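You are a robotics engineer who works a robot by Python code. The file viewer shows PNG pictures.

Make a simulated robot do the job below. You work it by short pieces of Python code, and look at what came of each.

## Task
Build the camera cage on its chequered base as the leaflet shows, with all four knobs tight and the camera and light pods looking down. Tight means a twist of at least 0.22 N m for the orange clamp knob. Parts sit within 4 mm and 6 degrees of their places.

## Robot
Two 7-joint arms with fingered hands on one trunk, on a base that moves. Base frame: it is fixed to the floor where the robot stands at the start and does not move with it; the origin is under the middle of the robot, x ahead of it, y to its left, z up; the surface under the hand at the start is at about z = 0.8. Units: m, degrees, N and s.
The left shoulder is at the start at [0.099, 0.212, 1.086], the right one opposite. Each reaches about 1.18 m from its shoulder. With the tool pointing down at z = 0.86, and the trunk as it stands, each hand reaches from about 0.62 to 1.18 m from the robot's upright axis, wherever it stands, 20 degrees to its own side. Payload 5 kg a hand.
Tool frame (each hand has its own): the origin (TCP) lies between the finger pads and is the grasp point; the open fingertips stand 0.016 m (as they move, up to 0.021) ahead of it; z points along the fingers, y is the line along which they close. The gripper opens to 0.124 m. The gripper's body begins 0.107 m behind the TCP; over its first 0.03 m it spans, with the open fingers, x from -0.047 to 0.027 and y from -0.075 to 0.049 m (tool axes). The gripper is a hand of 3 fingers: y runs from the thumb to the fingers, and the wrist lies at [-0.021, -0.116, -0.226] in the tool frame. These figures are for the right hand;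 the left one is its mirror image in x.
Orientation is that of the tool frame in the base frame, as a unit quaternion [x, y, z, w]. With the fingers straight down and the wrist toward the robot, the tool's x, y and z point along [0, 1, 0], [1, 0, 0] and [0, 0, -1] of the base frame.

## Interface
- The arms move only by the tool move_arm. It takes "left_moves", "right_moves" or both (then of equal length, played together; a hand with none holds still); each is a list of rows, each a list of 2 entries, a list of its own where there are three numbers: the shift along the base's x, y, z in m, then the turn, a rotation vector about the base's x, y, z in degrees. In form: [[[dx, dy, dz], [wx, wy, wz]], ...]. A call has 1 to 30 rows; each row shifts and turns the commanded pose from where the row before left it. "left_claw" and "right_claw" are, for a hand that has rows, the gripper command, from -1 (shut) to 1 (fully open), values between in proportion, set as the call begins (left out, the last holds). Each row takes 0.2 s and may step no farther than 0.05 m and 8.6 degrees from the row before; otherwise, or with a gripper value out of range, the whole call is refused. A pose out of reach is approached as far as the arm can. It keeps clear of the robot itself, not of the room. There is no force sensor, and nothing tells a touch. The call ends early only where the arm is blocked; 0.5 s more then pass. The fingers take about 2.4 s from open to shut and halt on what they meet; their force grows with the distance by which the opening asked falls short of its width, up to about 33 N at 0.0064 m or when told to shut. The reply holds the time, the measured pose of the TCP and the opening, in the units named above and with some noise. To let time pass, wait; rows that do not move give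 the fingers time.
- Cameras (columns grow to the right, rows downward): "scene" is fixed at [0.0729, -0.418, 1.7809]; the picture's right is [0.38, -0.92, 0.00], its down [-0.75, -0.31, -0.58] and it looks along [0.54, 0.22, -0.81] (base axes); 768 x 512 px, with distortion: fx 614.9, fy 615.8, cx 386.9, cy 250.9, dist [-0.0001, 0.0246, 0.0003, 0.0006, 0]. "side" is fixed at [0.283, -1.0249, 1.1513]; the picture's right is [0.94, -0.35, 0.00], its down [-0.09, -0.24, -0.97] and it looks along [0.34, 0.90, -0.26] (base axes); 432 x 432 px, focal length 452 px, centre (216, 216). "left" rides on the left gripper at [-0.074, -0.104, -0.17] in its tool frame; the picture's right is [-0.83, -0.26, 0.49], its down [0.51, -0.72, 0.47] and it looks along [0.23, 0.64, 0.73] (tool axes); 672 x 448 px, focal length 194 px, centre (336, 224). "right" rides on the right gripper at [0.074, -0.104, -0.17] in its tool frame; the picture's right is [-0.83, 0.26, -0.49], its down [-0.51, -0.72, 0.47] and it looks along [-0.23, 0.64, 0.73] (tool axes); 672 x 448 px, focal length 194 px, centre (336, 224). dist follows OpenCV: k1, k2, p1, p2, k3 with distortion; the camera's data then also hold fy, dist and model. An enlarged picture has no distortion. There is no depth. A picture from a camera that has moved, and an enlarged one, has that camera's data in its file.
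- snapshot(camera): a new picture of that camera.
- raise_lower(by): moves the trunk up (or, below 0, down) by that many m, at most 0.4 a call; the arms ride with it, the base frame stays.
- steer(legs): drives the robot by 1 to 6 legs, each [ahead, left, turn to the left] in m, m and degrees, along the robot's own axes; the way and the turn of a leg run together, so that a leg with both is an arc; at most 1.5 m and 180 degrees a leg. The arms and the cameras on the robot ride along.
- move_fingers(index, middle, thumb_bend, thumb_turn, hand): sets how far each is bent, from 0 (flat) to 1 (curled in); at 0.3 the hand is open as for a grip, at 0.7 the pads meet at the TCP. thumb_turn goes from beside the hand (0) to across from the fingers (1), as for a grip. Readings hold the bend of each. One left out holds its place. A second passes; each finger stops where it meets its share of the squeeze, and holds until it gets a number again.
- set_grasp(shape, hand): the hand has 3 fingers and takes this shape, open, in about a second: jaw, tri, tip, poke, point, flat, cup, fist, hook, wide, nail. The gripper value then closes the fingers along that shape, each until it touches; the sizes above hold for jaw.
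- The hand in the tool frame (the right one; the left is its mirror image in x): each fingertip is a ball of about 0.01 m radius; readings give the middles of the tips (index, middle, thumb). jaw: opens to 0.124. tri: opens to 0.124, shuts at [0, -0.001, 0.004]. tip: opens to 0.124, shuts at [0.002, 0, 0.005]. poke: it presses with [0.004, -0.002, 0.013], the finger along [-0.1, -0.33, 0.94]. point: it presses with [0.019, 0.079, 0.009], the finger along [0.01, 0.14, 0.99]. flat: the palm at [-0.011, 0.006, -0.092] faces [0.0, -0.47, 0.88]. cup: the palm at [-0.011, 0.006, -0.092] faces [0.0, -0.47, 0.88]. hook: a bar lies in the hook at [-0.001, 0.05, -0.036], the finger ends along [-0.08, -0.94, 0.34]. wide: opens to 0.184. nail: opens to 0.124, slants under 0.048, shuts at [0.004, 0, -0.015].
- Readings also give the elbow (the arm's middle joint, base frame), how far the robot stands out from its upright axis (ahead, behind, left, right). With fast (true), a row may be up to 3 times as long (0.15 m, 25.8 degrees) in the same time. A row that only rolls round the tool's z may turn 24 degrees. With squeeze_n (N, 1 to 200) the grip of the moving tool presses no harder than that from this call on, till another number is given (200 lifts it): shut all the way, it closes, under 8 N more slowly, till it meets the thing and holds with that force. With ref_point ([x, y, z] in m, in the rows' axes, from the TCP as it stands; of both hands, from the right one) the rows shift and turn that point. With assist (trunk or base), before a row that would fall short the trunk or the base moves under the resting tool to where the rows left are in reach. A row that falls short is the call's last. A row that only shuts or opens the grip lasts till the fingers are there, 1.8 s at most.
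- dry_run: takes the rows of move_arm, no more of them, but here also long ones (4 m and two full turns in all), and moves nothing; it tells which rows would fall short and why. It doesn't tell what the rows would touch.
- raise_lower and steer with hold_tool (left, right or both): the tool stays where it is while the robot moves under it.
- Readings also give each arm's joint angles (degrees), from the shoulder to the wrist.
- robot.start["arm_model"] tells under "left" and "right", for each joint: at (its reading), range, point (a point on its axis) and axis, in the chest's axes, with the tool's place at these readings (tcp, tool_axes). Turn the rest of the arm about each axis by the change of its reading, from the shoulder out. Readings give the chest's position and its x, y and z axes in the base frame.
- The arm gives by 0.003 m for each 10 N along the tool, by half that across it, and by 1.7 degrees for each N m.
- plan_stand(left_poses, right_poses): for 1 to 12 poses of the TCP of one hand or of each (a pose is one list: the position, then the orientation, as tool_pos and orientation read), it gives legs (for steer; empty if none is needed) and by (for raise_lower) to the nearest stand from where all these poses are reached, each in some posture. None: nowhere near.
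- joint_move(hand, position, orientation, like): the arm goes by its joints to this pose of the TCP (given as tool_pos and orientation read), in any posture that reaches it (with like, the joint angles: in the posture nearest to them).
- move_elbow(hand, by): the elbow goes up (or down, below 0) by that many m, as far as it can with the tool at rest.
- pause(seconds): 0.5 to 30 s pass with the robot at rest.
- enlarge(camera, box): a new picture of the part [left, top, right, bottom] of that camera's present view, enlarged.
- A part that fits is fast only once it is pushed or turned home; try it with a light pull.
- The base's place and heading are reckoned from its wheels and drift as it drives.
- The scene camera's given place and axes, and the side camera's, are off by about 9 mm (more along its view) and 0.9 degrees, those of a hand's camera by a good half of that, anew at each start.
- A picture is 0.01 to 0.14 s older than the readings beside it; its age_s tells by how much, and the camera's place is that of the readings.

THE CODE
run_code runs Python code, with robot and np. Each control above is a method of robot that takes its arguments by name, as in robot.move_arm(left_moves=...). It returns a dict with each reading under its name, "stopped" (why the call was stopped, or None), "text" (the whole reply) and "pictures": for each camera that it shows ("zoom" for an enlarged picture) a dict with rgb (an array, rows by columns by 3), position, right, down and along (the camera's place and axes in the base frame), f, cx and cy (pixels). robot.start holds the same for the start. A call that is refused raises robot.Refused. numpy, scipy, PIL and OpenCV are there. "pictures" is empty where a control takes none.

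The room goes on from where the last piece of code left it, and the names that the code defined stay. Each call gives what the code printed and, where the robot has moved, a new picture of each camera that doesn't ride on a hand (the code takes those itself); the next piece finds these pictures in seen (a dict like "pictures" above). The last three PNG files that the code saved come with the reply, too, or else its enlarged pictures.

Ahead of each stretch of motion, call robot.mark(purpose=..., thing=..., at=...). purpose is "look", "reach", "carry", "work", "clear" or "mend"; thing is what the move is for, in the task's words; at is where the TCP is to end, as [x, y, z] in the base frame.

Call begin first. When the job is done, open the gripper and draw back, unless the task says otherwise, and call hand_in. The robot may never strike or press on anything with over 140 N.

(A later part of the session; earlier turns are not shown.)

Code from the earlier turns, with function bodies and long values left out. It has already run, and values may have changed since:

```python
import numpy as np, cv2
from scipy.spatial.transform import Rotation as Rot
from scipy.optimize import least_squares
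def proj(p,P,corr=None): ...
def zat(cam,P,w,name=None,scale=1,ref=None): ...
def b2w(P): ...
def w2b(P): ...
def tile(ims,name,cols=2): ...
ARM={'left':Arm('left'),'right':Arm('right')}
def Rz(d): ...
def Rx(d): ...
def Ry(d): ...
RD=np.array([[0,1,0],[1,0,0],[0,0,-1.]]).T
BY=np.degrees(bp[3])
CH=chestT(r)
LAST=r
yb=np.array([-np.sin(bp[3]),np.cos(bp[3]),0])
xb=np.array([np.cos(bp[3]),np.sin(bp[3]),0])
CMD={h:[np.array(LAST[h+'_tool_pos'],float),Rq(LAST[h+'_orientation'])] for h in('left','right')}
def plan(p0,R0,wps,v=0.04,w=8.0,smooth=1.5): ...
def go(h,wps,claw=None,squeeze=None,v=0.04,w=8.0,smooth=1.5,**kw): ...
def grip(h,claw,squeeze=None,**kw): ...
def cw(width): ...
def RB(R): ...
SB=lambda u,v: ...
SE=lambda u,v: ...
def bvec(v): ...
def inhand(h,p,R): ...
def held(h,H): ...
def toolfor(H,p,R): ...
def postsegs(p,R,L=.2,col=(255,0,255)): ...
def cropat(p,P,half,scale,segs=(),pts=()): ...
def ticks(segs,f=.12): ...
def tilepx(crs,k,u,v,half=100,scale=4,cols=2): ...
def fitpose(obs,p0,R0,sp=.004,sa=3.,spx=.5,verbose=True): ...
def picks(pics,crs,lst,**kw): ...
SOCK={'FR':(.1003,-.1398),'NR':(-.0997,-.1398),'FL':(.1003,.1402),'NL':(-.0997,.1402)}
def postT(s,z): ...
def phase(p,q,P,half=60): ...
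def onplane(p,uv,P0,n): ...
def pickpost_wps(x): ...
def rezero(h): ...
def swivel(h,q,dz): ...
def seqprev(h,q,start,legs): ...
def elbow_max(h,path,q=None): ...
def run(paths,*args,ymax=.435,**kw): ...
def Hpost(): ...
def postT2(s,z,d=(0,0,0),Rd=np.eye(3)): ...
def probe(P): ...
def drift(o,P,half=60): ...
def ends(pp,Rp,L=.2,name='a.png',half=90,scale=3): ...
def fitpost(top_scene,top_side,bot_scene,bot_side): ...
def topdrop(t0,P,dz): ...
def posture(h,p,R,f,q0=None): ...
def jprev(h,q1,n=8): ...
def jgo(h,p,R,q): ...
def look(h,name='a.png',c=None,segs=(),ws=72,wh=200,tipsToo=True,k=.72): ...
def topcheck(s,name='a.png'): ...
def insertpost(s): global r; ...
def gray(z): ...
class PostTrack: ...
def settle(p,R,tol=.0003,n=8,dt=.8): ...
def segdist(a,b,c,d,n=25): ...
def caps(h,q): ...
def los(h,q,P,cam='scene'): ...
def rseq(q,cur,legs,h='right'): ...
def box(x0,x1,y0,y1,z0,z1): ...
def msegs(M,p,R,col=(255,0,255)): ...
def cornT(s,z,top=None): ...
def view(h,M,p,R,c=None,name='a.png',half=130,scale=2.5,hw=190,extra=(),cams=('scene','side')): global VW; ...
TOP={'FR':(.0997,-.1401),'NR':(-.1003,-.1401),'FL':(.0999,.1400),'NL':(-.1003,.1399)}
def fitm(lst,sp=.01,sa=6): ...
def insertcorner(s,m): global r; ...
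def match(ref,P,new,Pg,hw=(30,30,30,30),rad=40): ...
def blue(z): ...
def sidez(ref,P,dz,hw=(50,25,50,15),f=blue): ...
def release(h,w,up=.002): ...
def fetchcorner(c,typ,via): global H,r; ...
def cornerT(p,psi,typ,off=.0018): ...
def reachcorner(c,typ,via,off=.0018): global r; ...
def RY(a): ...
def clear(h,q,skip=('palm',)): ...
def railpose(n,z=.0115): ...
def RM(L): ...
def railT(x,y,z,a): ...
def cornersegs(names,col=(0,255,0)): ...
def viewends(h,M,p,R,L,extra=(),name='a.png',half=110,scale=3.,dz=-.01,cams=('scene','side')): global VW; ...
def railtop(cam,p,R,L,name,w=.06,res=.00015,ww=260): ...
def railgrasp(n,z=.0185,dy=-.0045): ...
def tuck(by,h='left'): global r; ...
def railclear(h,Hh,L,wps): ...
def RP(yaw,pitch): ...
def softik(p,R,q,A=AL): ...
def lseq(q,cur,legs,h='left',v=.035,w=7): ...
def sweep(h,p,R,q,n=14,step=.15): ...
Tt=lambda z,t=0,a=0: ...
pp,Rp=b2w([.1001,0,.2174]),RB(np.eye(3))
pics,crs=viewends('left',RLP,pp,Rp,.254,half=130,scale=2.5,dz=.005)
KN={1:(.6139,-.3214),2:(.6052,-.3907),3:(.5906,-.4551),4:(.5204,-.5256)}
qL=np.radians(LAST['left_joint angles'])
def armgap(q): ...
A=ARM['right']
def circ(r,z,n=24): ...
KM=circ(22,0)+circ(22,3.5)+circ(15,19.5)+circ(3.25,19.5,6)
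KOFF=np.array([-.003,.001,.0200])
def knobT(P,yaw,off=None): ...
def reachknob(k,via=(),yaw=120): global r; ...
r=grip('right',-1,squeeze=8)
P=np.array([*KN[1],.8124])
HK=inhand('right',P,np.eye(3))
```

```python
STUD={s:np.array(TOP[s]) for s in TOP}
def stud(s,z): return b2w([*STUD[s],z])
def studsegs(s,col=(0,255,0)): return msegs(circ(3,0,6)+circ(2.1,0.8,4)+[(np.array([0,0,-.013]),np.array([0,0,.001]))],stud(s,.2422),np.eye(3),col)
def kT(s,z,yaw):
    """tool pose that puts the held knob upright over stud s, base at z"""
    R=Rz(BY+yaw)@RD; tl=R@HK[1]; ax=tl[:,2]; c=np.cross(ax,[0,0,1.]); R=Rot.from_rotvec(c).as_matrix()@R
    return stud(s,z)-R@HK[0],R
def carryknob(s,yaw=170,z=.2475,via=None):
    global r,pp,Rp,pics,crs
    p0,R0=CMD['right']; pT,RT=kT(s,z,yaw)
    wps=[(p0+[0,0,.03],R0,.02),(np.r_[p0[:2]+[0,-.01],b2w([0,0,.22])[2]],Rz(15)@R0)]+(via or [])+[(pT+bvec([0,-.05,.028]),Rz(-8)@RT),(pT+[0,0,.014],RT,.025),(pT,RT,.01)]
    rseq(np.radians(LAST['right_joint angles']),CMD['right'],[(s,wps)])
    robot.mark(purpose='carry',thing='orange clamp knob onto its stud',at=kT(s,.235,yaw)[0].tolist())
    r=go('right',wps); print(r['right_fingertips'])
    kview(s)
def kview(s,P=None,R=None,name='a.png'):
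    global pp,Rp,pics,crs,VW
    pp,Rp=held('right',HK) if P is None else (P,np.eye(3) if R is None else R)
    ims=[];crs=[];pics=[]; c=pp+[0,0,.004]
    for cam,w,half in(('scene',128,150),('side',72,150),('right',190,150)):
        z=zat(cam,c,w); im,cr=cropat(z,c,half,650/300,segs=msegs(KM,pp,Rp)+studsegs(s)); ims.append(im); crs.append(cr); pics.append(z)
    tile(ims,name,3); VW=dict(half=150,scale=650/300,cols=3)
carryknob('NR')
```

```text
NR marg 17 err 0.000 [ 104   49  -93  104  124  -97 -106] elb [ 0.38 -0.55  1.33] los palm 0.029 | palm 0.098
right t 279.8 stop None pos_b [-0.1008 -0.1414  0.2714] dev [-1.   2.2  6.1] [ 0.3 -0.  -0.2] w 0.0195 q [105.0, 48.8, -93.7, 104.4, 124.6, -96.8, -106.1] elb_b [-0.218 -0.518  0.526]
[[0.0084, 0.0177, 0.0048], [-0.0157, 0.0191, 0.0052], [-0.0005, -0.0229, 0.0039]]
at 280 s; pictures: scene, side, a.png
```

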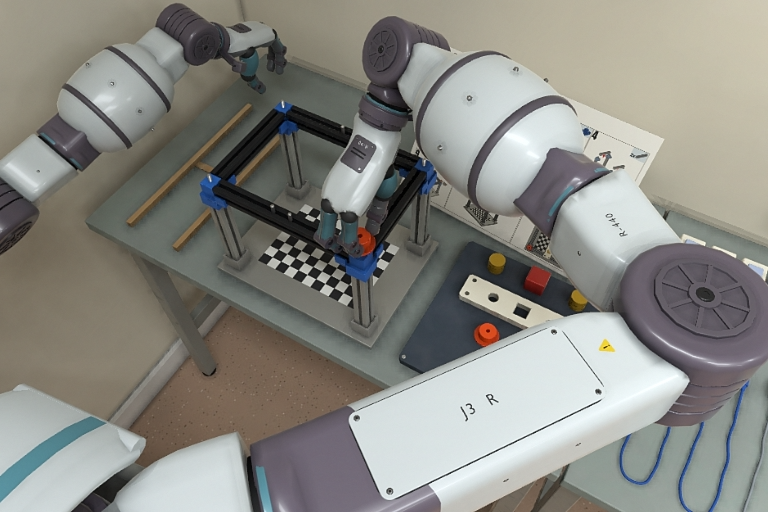

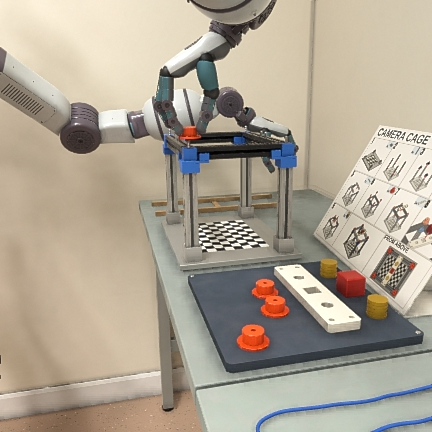

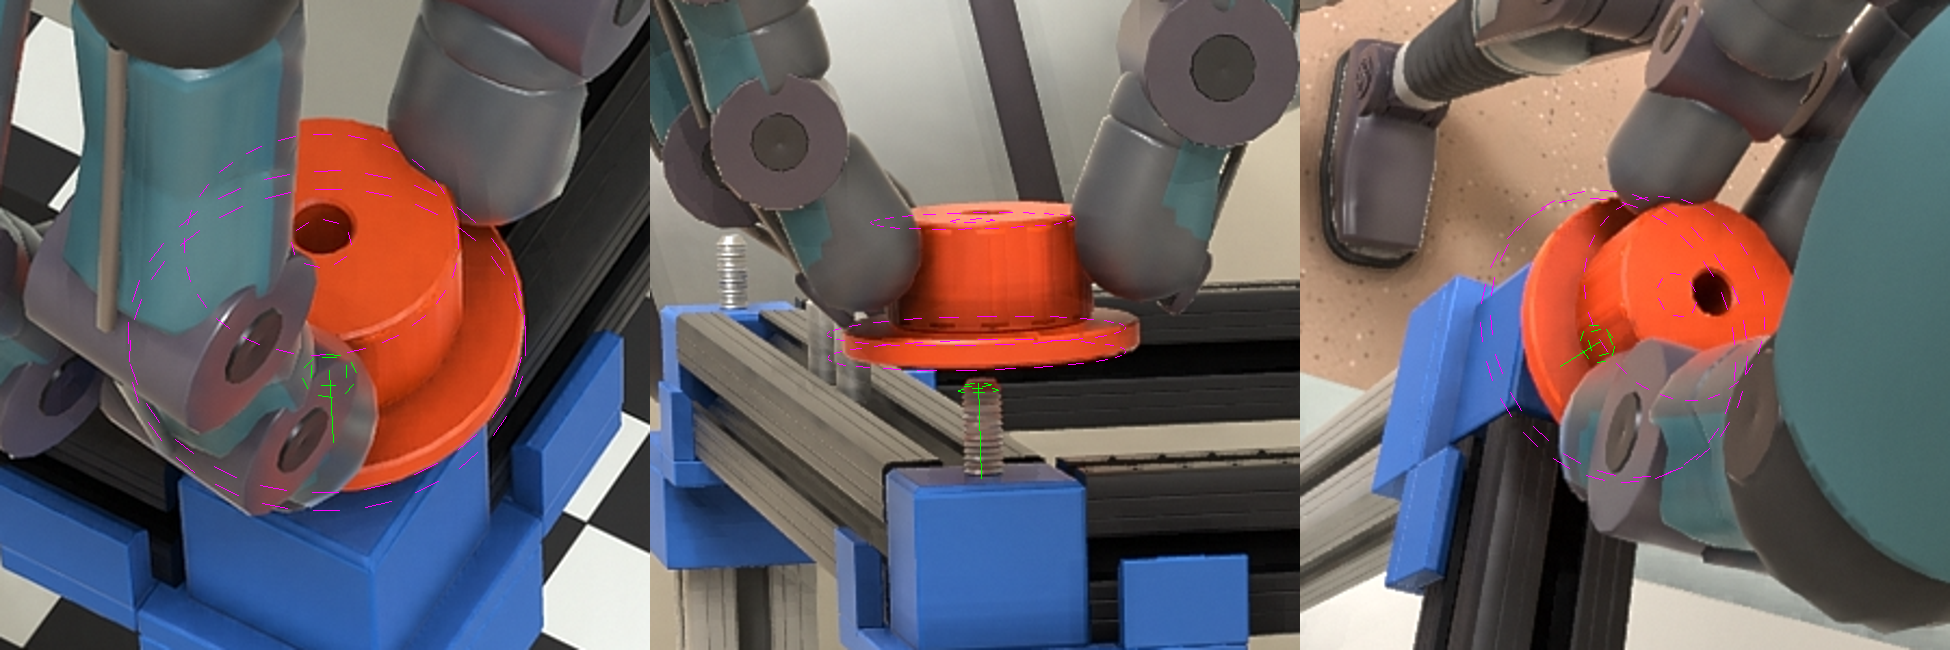

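```python
from scipy.ndimage import map_coordinates
from scipy.spatial import ConvexHull
def orange(pic):
    a=pic['rgb'].astype(np.float32); return cv2.GaussianBlur((a[...,0]-a[...,1])/(a.sum(-1)+30),(0,0),.8)
def cylpts(r,z0,z1,n=48):
    t=np.linspace(0,2*np.pi,n,endpoint=False); c=np.c_[r*np.cos(t),r*np.sin(t)]
    return np.r_[np.c_[c,np.full(n,z0)],np.c_[c,np.full(n,z1)]]/1000
KPARTS=[cylpts(22,.3,3.3),cylpts(14.8,3.5,19.3)]
def silhouette(pic,parts,p,R):
    hs=[]; out=[]
    for M in parts:
        uv=proj(pic,p+M@R.T); H_=ConvexHull(uv); hs.append((M,uv,H_))
    for k,(M,uv,H_) in enumerate(hs):
        v=H_.vertices
        for i,j in zip(v,np.roll(v,-1)):
            d=uv[j]-uv[i]; L=np.linalg.norm(d); n=np.array([d[1],-d[0]])/L
            if n@(uv[i]-uv.mean(0))<0: n=-n
            m=max(1,int(L/7))
            for t in (np.arange(m)+.5)/m:
                u=uv[i]+t*d
                if any(k2!=k and (H2.equations[:,:2]@u+H2.equations[:,2]).max()<3 for k2,(_,_,H2) in enumerate(hs)): continue
                out.append((M[i]+t*(M[j]-M[i]),n))
    return out
def fitsil(pcs,parts,p0,R0,col=orange,thr=.25,rads=(14,9,5,3),sa=3.,verbose=True,yaw=False):
    ms=[col(pc) for pc in pcs]; p,R=p0.copy(),R0.copy()
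    for rad in rads:
        obs=[]
        for pc,m in zip(pcs,ms):
            for M,n in silhouette(pc,parts,p,R):
                u=proj(pc,p+R@M); t=np.arange(-rad-3,rad+3.01,.5); f=map_coordinates(m,[u[1]+t*n[1],u[0]+t*n[0]],order=1,mode='nearest')
                ix=[i for i in range(5,len(t)-6) if f[i]>=thr>f[i+1] and f[i-5]>thr*1.15 and f[i+6]<thr*.8]
                if ix:
                    i=min(ix,key=lambda i:abs(t[i])); obs.append((pc,M,n,u+n*(t[i]+.5*(f[i]-thr)/(f[i]-f[i+1]))))
        def fun(x):
            R_=Rot.from_rotvec(x[3:]).as_matrix()@R0
            return np.r_[[n@(proj(pc,p0+x[:3]+R_@M)-u) for pc,M,n,u in obs],x[:3]/.02,x[3:5]/np.radians(sa),x[5]/np.radians(sa if yaw else .01)]
        x0=np.r_[p-p0,Rot.from_matrix(R@R0.T).as_rotvec()]
        s=least_squares(fun,x0,loss='cauchy',f_scale=max(rad/5,.7),x_scale=[.001]*3+[.02]*3); p=p0+s.x[:3]; R=Rot.from_rotvec(s.x[3:]).as_matrix()@R0
    res=s.fun[:len(obs)]
    if verbose: print('at',np.round(w2b(p),4),'shift',np.round((w2b(p)-w2b(p0))*1000,1),'tilt_b',np.round(np.degrees(np.array([R[:,2]@xb,R[:,2]@yb])),1),'n',[sum(o[0] is pc and abs(e)<1.2 for o,e in zip(obs,res)) for pc in pcs],'med',round(np.median(abs(res)),2))
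    return p,R
p1_,R1_=fitsil(pics[:2],KPARTS,pp,Rp)
kview('NR',p1_,R1_)
```

```text
at [-0.0974 -0.1384  0.2466] shift [ 2.6  1.9 -0.9] tilt_b [-0.9  0.7] n [np.int64(21), np.int64(29)] med 0.66
at 280 s; pictures: a.png
```

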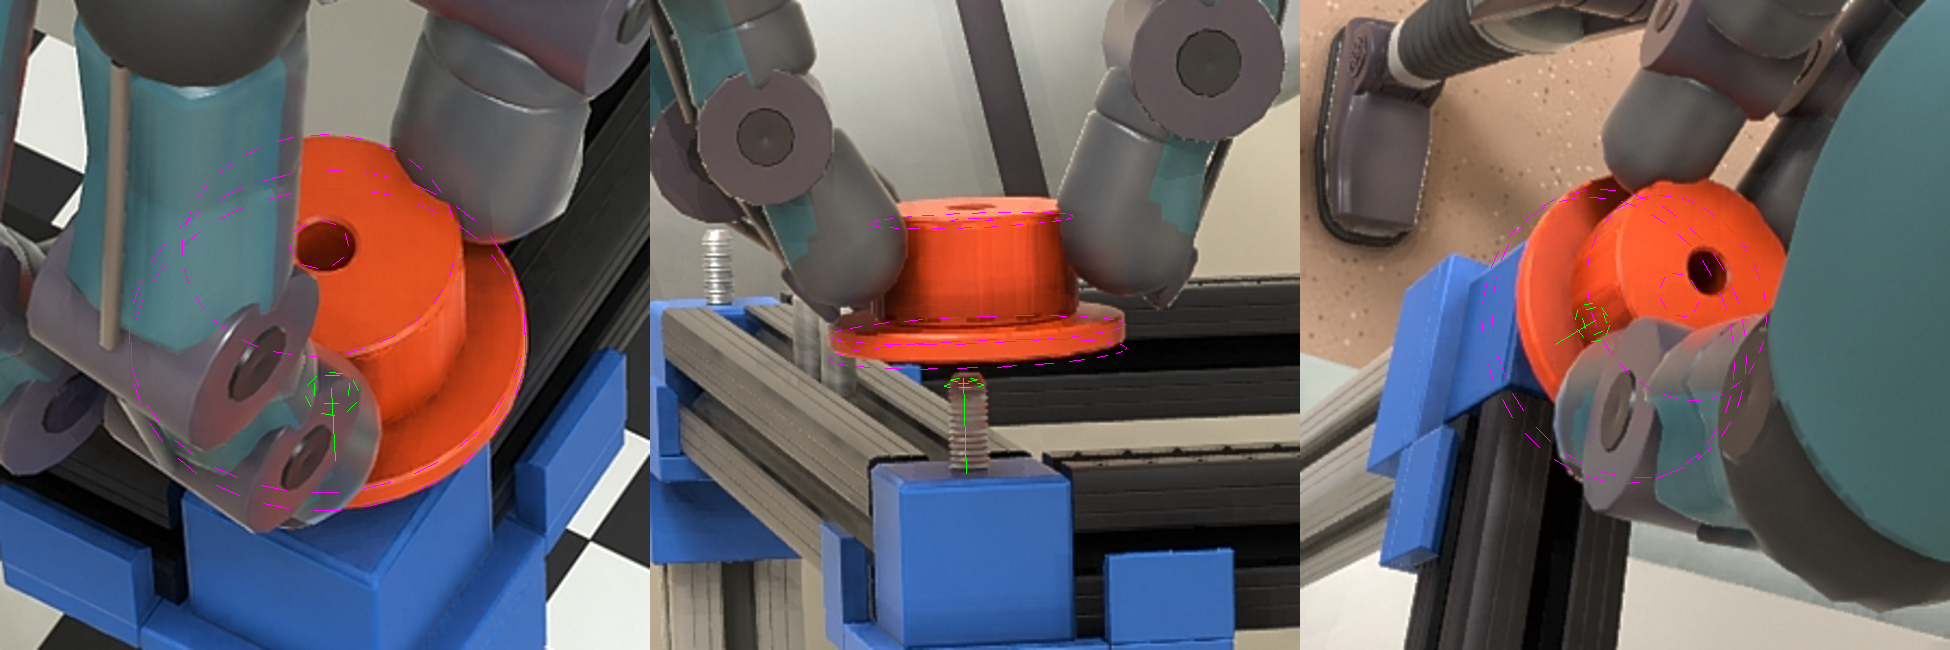

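```python
_sil=silhouette
def silhouette(pic,parts,p,R):
    o=_sil(pic,parts,p,R)
    return [(M,n) for M,n in o if n[1]>-.3] if abs(pic['along'][2])<.45 else o
pp,Rp=held('right',HK)
p1_,R1_=fitsil(pics[:2],KPARTS,pp,Rp)
kview('NR',p1_,R1_)
```

```text
at [-0.0982 -0.1385  0.2479] shift [1.8 1.8 0.4] tilt_b [ 0.6 -2.6] n [np.int64(17), np.int64(25)] med 0.37
at 280 s; pictures: a.png
```

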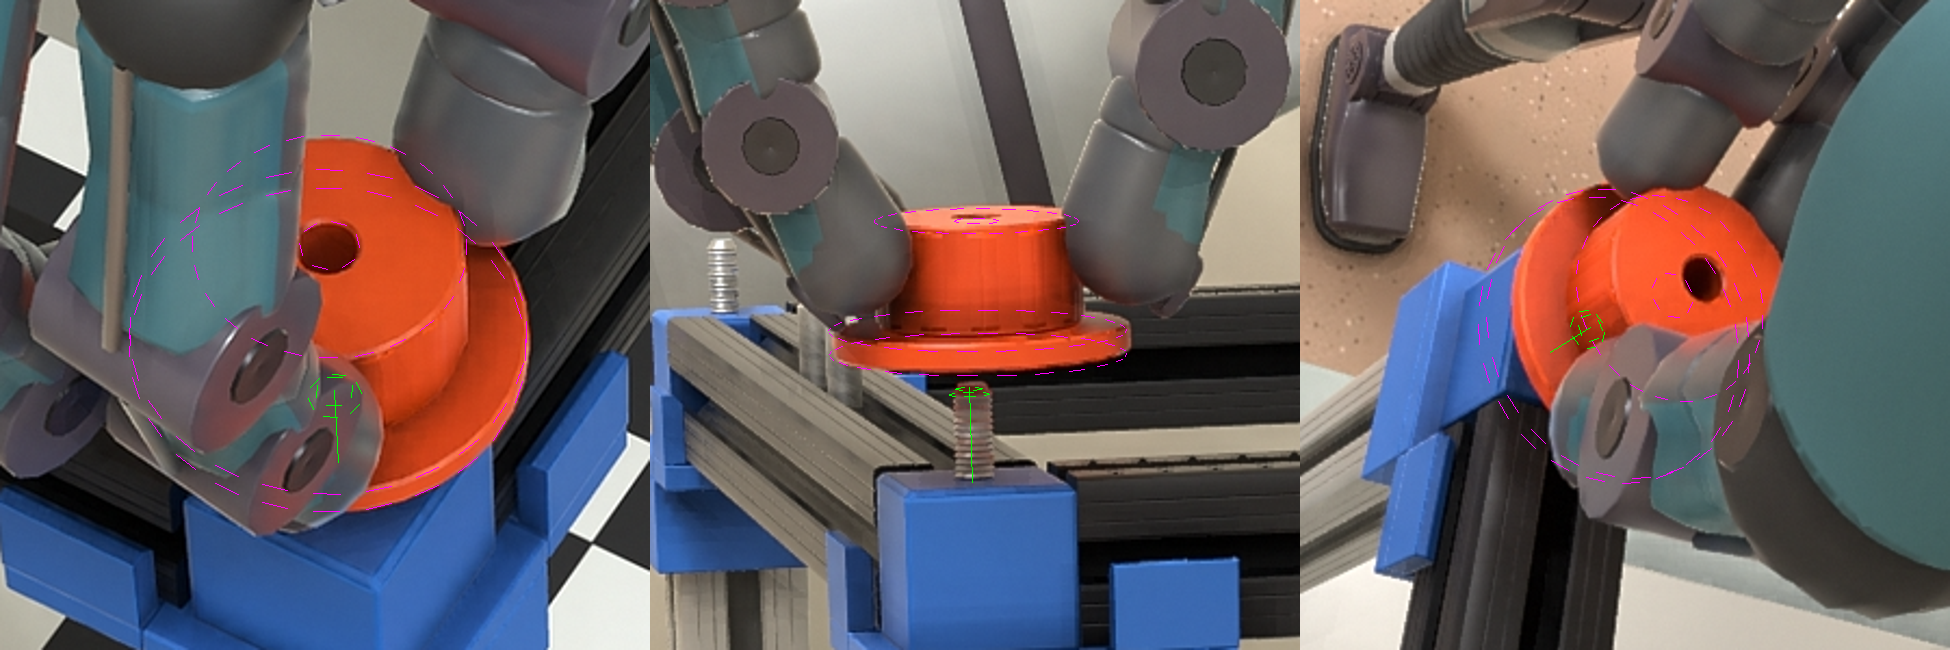

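```python
ims=[];crs=[];pics4=[]
for cam in('scene','side'):
    for s in SOCK:
        c=stud(s,.233); z=zat(cam,c,128 if cam=='scene' else 72); im,cr=cropat(z,c,95,2.4,segs=studsegs(s)+ticks(msegs(box(-12.5,12.5,-12.5,12.5,-25,0),stud(s,.229),RB(np.eye(3))))); ims.append(im); crs.append(cr); pics4.append(z)
tile(ims,'b.png',4); print(list(SOCK))
```

```text
['FR', 'NR', 'FL', 'NL']
at 280 s; pictures: b.png
```

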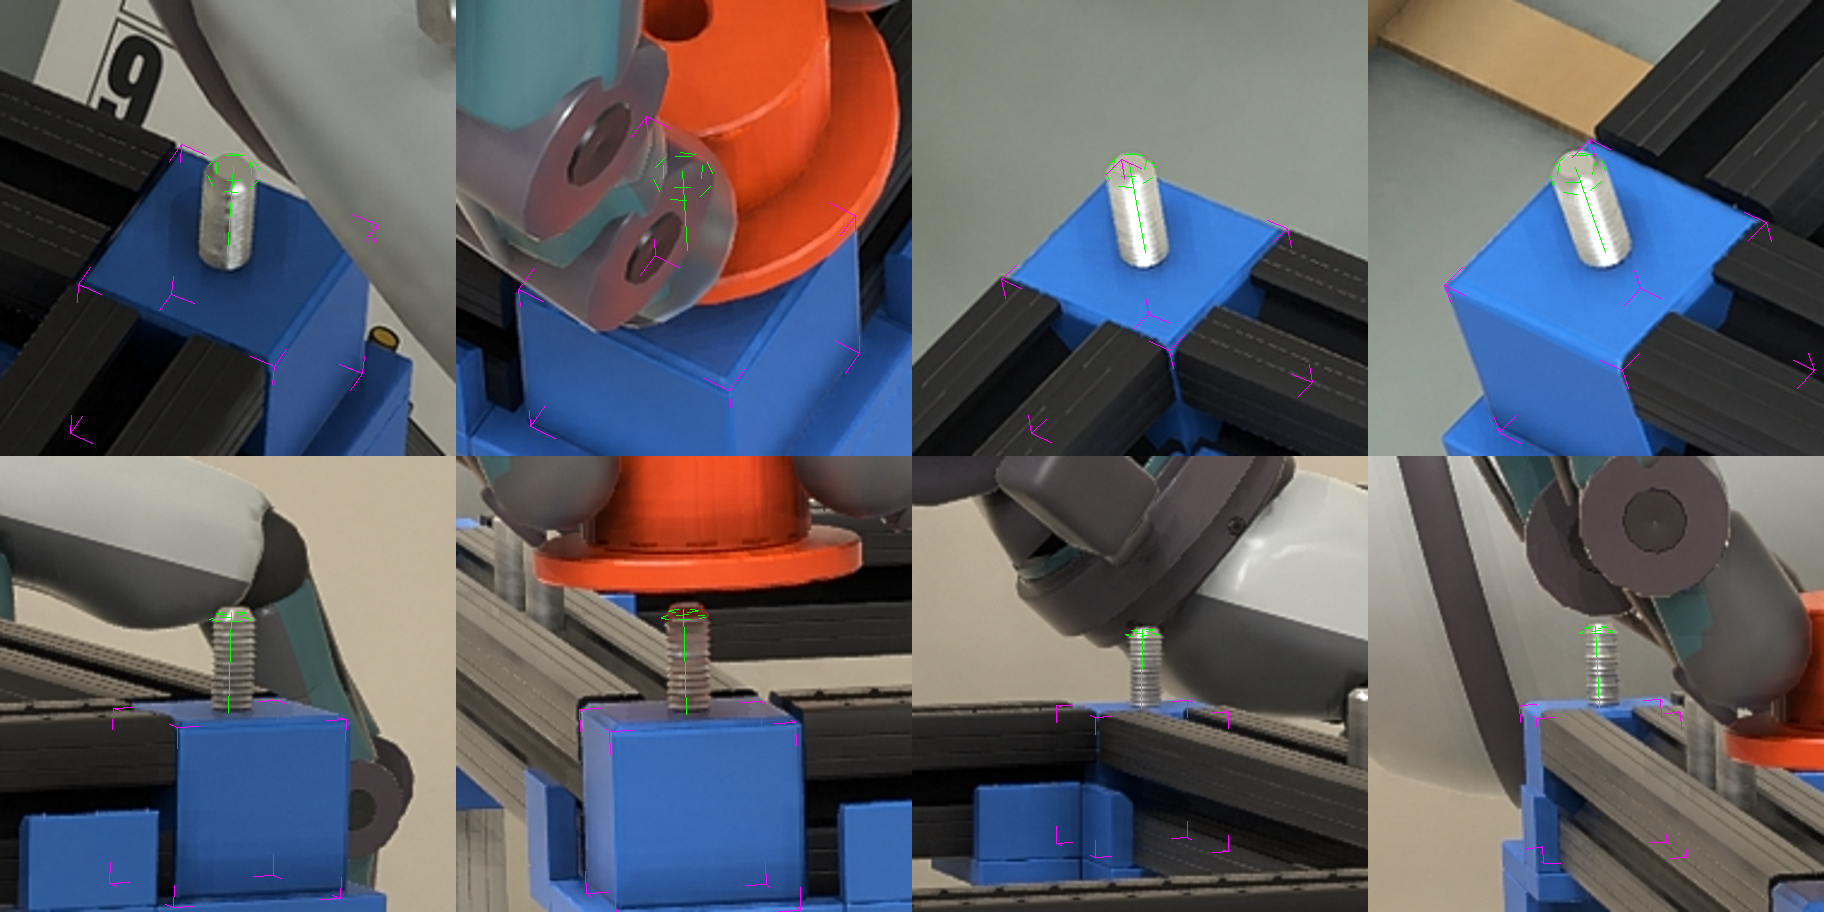

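```python
for s in STUD: STUD[s]=np.array(TOP[s])+[.0003,.0002]
R1_=Rz(BY)@Rx(1.6)@Ry(.4)@Rz(-BY); print(np.degrees([R1_[:,2]@xb,R1_[:,2]@yb]))
HK=inhand('right',p1_,R1_); print(HK[0])
r=go('right',[(*kT('NR',.2455,170),.002),(*kT('NR',.2385,170),.002)],smooth=1,w=1.5); print(r['right_fingertips'])
def kfit(s,z0=None,show_=True,sa=3.):
    global p1_,R1_
    p,R=held('right',HK) if z0 is None else (stud(s,z0),np.eye(3))
    pcs=[zat('scene',p,128),zat('side',p,72)]
    p1_,R1_=fitsil(pcs,KPARTS,p,R,rads=(20,12,7,3),sa=sa)
    if show_: kview(s,p1_,R1_)
    return w2b(p1_)
kfit('NR')
```

```text
[ 0.4    -1.5998]
[-0.0051 -0.0005  0.0174]
right t 281.6 stop None pos_b [-0.1043 -0.1432  0.2605] dev [-3.   1.7  4.5] [ 0.4 -0.  -0.2] w 0.0195 q [104.5, 48.4, -94.3, 104.8, 123.1, -96.7, -105.0] elb_b [-0.214 -0.52   0.521]
[[0.0084, 0.0177, 0.0048], [-0.0157, 0.0191, 0.0052], [-0.0005, -0.0229, 0.0039]]
at [-0.0999 -0.1402  0.2375] shift [-0.2 -0.1 -1. ] tilt_b [-1.   0.3] n [np.int64(21), np.int64(24)] med 0.54
at 282 s; pictures: scene, side, a.png
```

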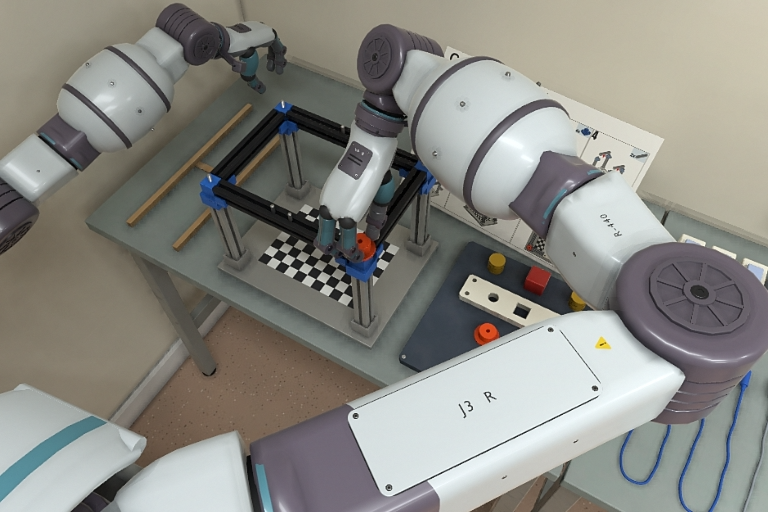

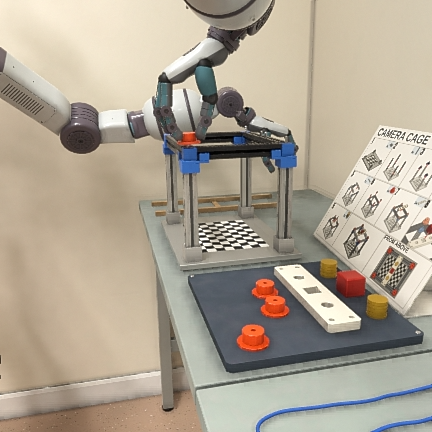

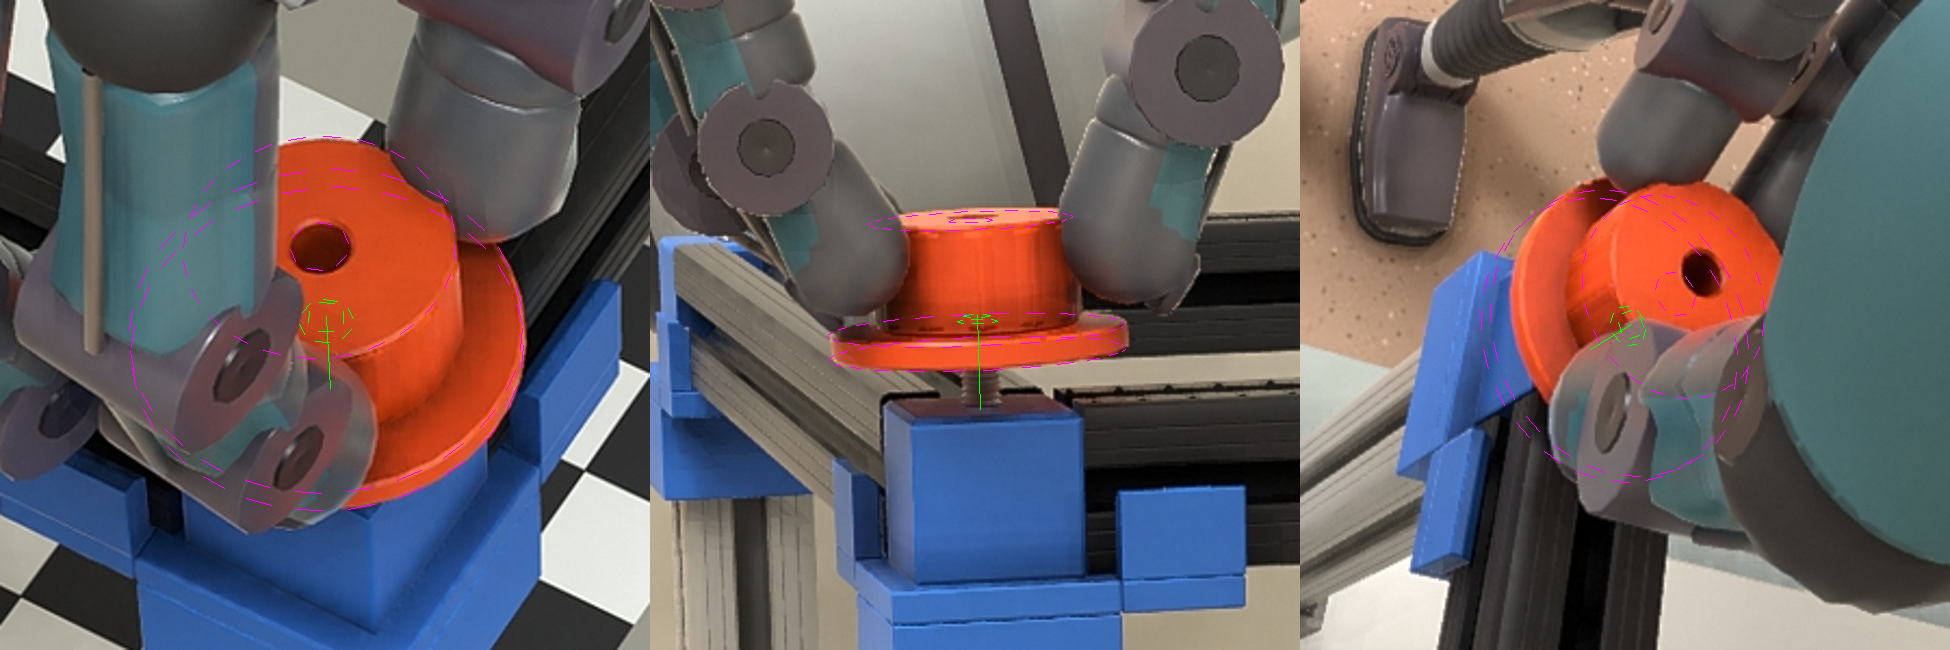

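```python
r=go('right',[(*kT('NR',.2315,170),.002)],smooth=1); print(r['right_fingertips'])
kfit('NR',.233)
```

```text
right t 282.7 stop None pos_b [-0.1062 -0.1421  0.2566] dev [-4.7  3.1  7.6] [ 0.4 -0.  -0.2] w 0.0196 q [104.1, 48.5, -94.2, 105.0, 122.8, -96.4, -105.0] elb_b [-0.216 -0.517  0.519]
[[0.0084, 0.0177, 0.0048], [-0.0154, 0.0196, 0.0037], [-0.0005, -0.0229, 0.0039]]
at [-0.1023 -0.14    0.2348] shift [-2.6  0.1  1.8] tilt_b [-0.4 -0.8] n [np.int64(20), np.int64(17)] med 0.51
at 283 s; pictures: scene, side, a.png
```

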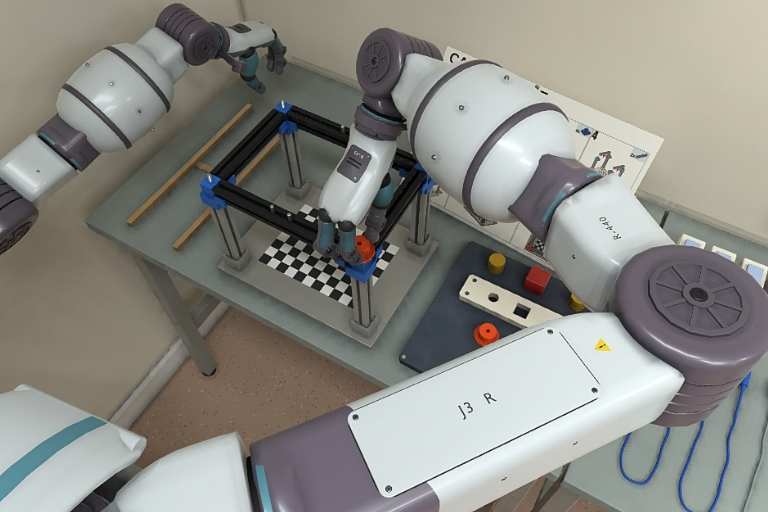

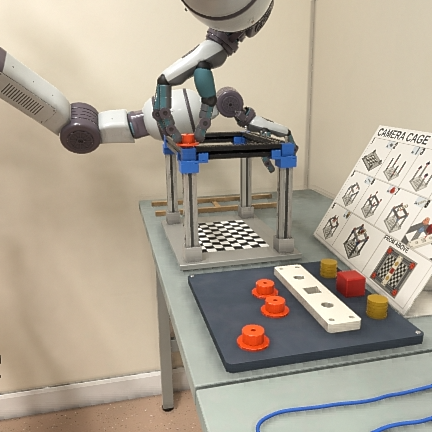

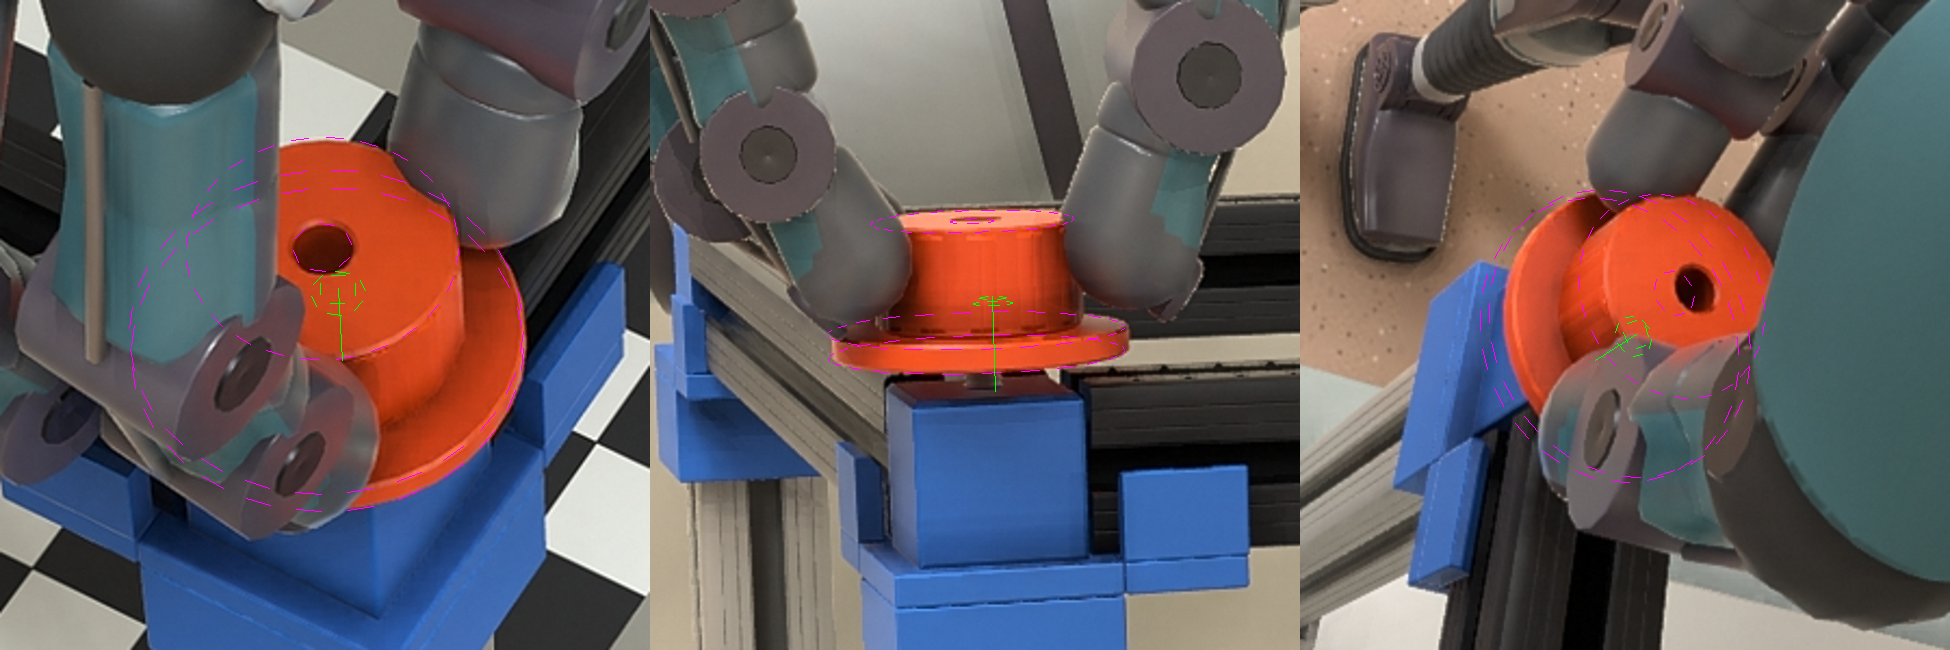

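```python
def turnpath(s,y0,y1,z0,z1,step=8.3,ramp=2):
    n=int(np.ceil(abs(y1-y0)/step))+ramp; v=np.ones(n); v[0]=v[-1]=.35; v[1]=v[-2]=.75; t=np.cumsum(v)/v.sum()
    return [kT(s,z0+(z1-z0)*u,y0+(y1-y0)*u) for u in t]
robot.mark(purpose='work',thing='screw the orange clamp knob down',at=kT('NR',.2325,-20)[0].tolist())
path=turnpath('NR',170,-20,.2335,.2325)
r=run({'right':path}); print(r['right_fingertips'])
kfit('NR',.2338)
```

```text
right t 288.1 stop None pos_b [-0.1012 -0.1342  0.2562] dev [-3.5  2.3  6.2] [-0.4  0.   0.2] w 0.0199 q [105.4, 55.2, -98.0, 137.7, 49.8, -96.4, 109.9] elb_b [-0.253 -0.556  0.528]
[[0.0084, 0.0177, 0.0048], [-0.0148, 0.019, 0.0047], [0.001, -0.023, 0.0033]]
at [-0.0959 -0.1148  0.2317] shift [ 3.8 25.3 -2.1] tilt_b [-0.1 -1.5] n [0, np.int64(22)] med 0.2
at 288 s; pictures: scene, side, a.png
```

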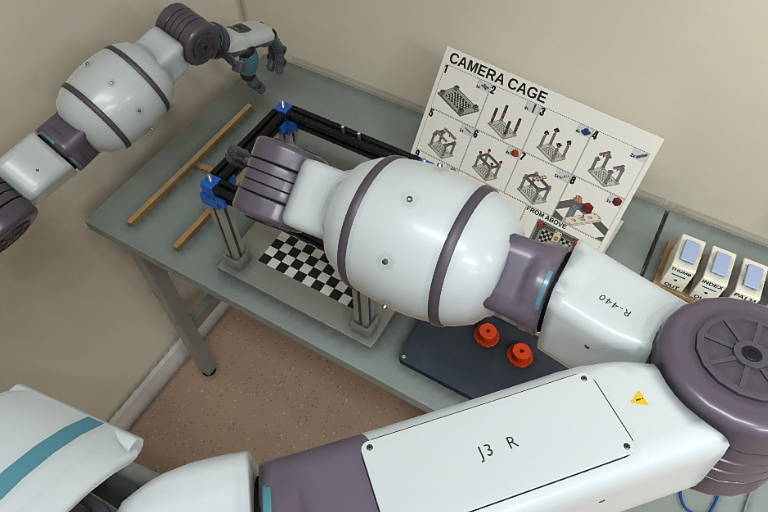

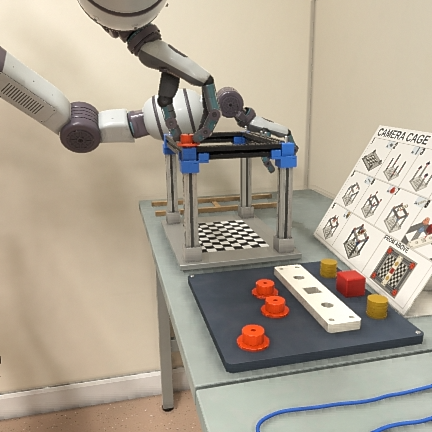

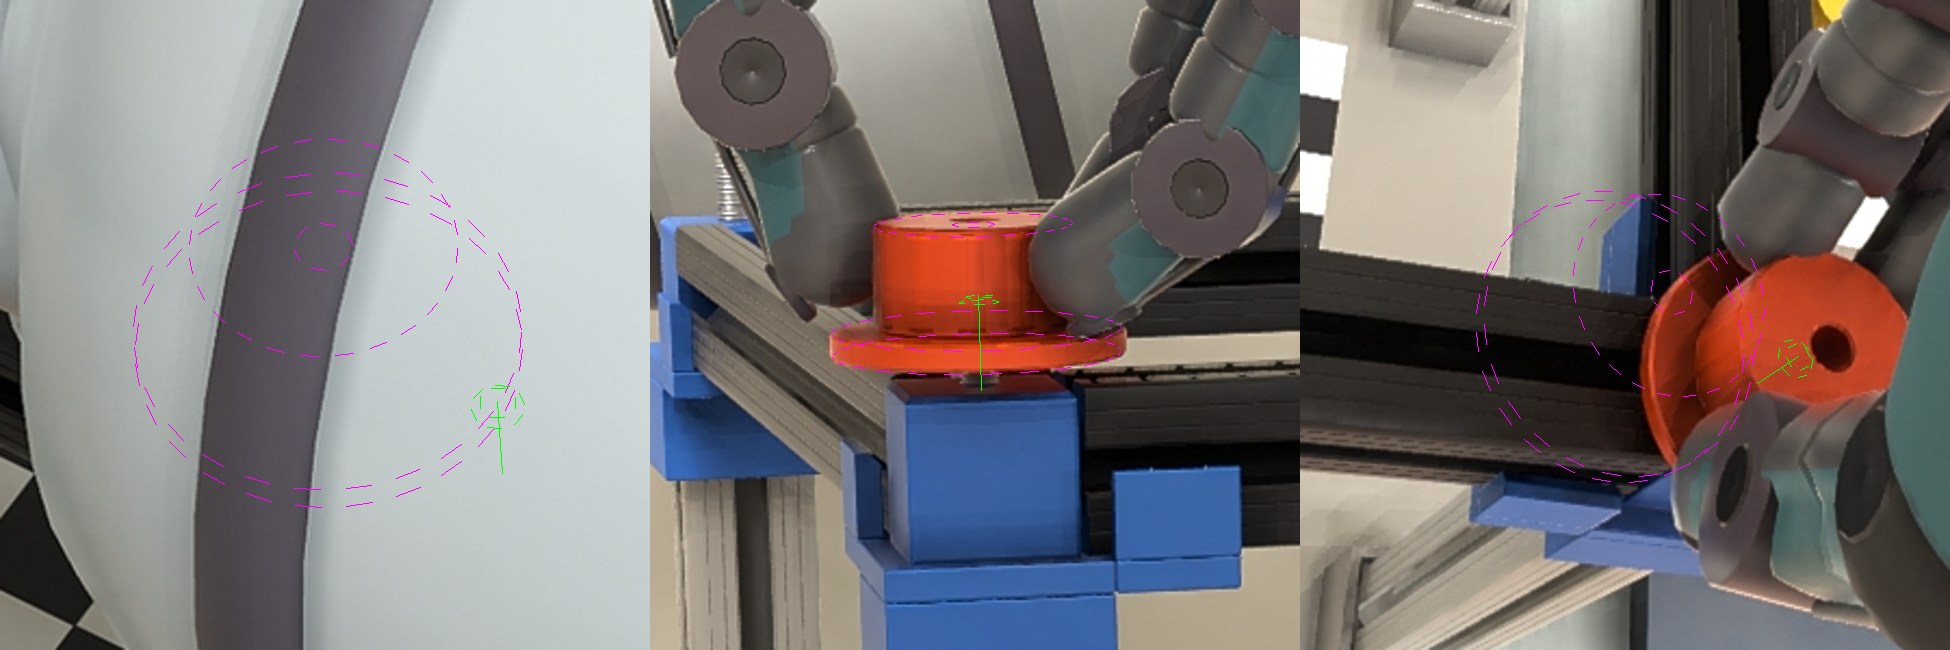

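```python
def kheight(s,z0=.233,pic=None,verbose=True):
    """height of the knob's base from the flange's lower front edge in the side view"""
    P=stud(s,z0); pc=pic or zat('side',P,72); m=orange(pc); x=np.zeros(3)
    for rad in(16,8,4):
        obs=[]; p=P+xb*x[0]+[0,0,x[1]]; R=Rz(BY)@Ry(x[2])@Rz(-BY)
        for M,n in _sil(pc,KPARTS[:1],p,R):
            if n[1]<-.3: continue
            u=proj(pc,p+R@M); t=np.arange(-rad-3,rad+3.01,.25); f=map_coordinates(m,[u[1]+t*n[1],u[0]+t*n[0]],order=1,mode='nearest'); thr=.28
            ix=[i for i in range(8,len(t)-10) if f[i]>=thr>f[i+1] and f[i-8]>thr*1.15 and f[i+10]<thr*.8]
            if ix:
                i=min(ix,key=lambda i:abs(t[i])); obs.append((M,n,u+n*(t[i]+.25*(f[i]-thr)/(f[i]-f[i+1]))))
        fun=lambda x:np.r_[[n@(proj(pc,P+xb*x[0]+[0,0,x[1]]+Rz(BY)@Ry(x[2])@Rz(-BY)@M)-u) for M,n,u in obs],x[0]/.003,x[2]/3]
        so=least_squares(fun,x,loss='cauchy',f_scale=max(rad/5,.6),x_scale=[.001,.001,1]); x=so.x
    if verbose: print(s,'knob base z %.2f mm  dx %.1f  tilt %.1f  n %d'%((z0+x[1])*1000,x[0]*1000,x[2],len(obs)))
    return z0+x[1],pc
z,pc=kheight('NR')
cropat(pc,stud('NR',.232),90,6)[0].save('b.png')
```

```text
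NR knob base z 234.49 mm  dx 0.9  tilt -0.5  n 15
at 288 s; pictures: b.png
```

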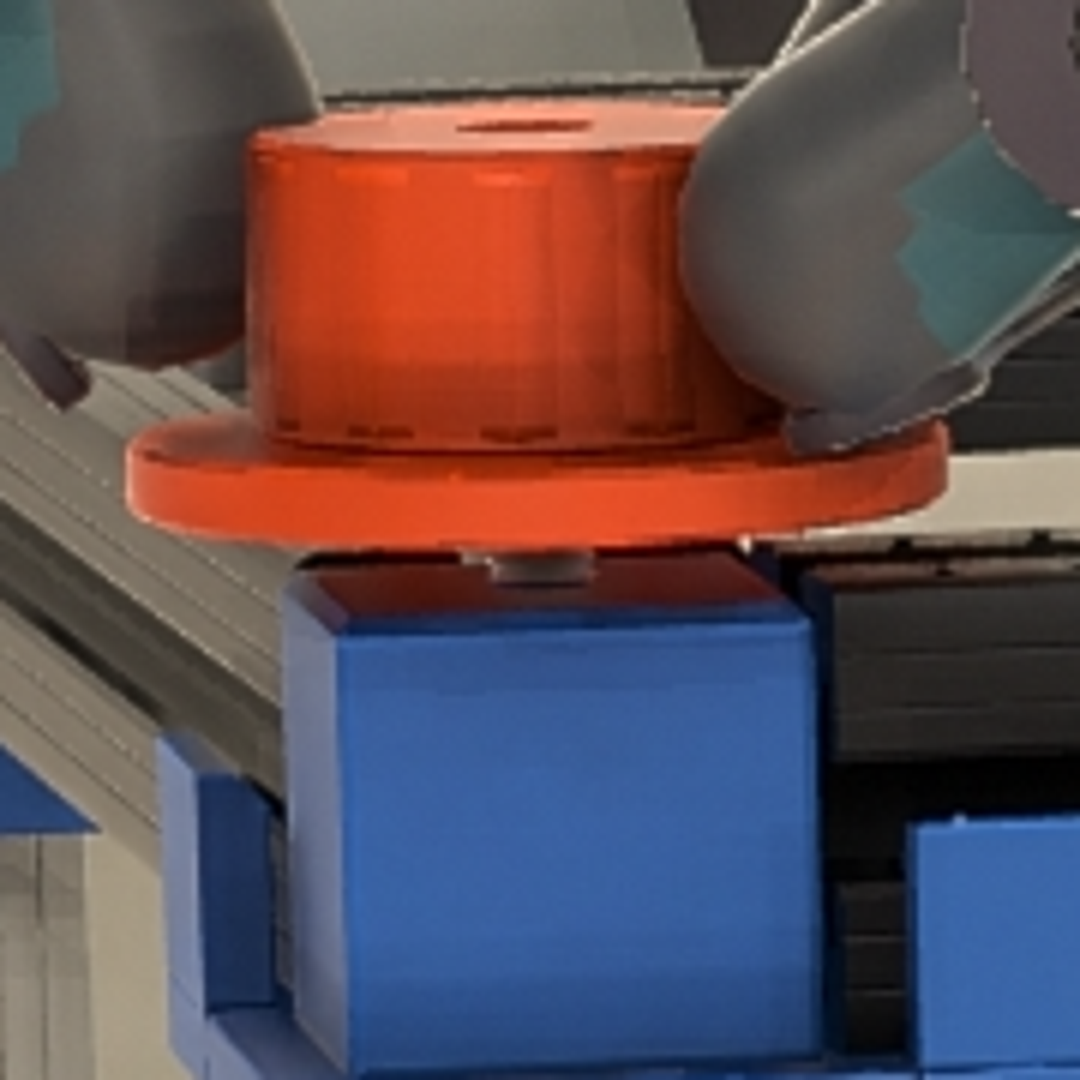

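```python
p0,R0=CMD['right']; ref=(R0@HK[0]).tolist(); zt=R0[:,2]
for kw in(dict(ref_point=ref),{}):
    try:
        d=robot.dry_run(right_moves=[[[0,0,0],(-zt*15.8).tolist()]]*12,**kw); print(d['text'])
    except Exception as e: print('ERR',e)
print(np.degrees(np.arccos(-zt[2])), LAST['text'].split('\n')[17:20])
```

```text
every row is in reach
right fingertips at the last pose, as now bent (base frame): [[0.516, -0.192, 1.064], [0.522, -0.17, 1.065], [0.557, -0.198, 1.066]]
every row is in reach
right fingertips at the last pose, as now bent (base frame): [[0.52, -0.183, 1.064], [0.526, -0.161, 1.065], [0.562, -0.189, 1.066]]
1.6490019060194594 ["right joints allow a turn about the tool's z of: [60.0, -270.0]", 'trunk travel left (down, up): [-0.525, 0.038]', 'robot x, y, heading: [0.0016, 0.0003, -0.1]']
at 288 s; pictures: scene, side
```

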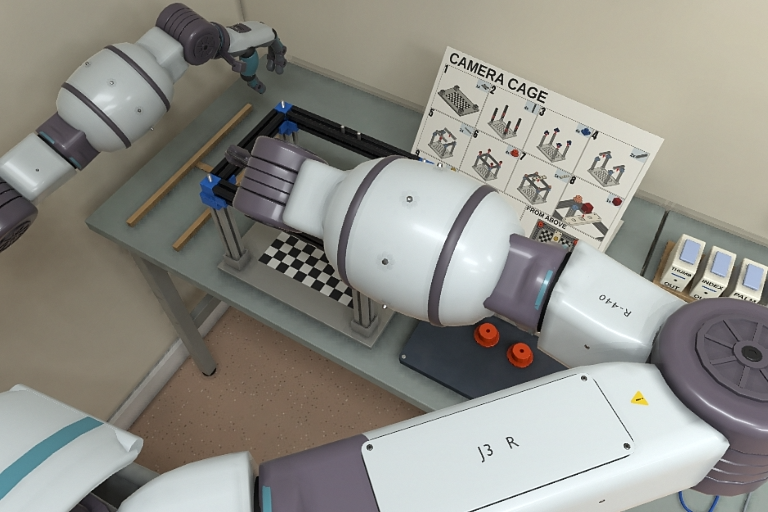

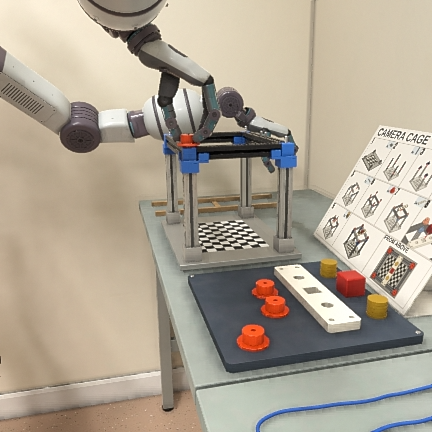

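```python
HK=(np.array([-.004,-.001,.0174]),RD.T.copy())
def backpath(s,y0,y1,z,step=15):
    n=int(np.ceil(abs(y1-y0)/step))+2; v=np.ones(n); v[0]=v[-1]=.35; v[1]=v[-2]=.75; t=np.cumsum(v)/v.sum()
    return [tuple(CMD['right'])]+[kT(s,z,y0+(y1-y0)*u) for u in t]
def curyaw(): 
    y=CMD['right'][1][:,1]; a=np.degrees(np.arctan2(y@yb,y@xb)); return a+360 if a<-100 else a
def stroke(s,z,y1=175,y0=-25,sq=8,dz=.0006,turn=True):
    global r
    robot.mark(purpose='work',thing='screw the orange clamp knob down',at=kT(s,z-dz,y0)[0].tolist())
    r=run({'right':backpath(s,curyaw(),y1,z)},{'right':cw(.044)},fast=True,quiet=True); print('back t',r['t'],'w',r['right_grip_width'],r['right_joint angles'])
    r=grip('right',-1,squeeze=sq,quiet=True); print('grip t',r['t'],r['right_fingertips'])
    if turn: r=run({'right':turnpath(s,y1,y0,z,z-dz)}); print(r['right_fingertips'])
stroke('NR',.2340)
z,pc=kheight('NR'); cropat(pc,stud('NR',.238),130,4)[0].save('b.png')
```

```text
back t 293.0 w 0.0415 [105.8, 47.8, -96.2, 104.6, 123.6, -97.4, -110.7]
grip t 294.3 [[0.0086, 0.0166, 0.0054], [-0.0153, 0.0167, 0.0049], [0.0001, -0.0267, 0.0041]]
right t 300.2 stop None pos_b [-0.0995 -0.135   0.2576] dev [-2.2  2.2  6.8] [ 0.1 -0.1 -0.1] w 0.0168 q [107.5, 52.8, -99.5, 137.0, 51.9, -100.5, 115.4] elb_b [-0.237 -0.544  0.535]
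[[0.0082, 0.0142, 0.0051], [-0.0149, 0.0173, 0.0047], [0.0004, -0.0235, 0.0039]]
NR knob base z 233.74 mm  dx -2.5  tilt 0.2  n 17
at 300 s; pictures: scene, side, b.png
```

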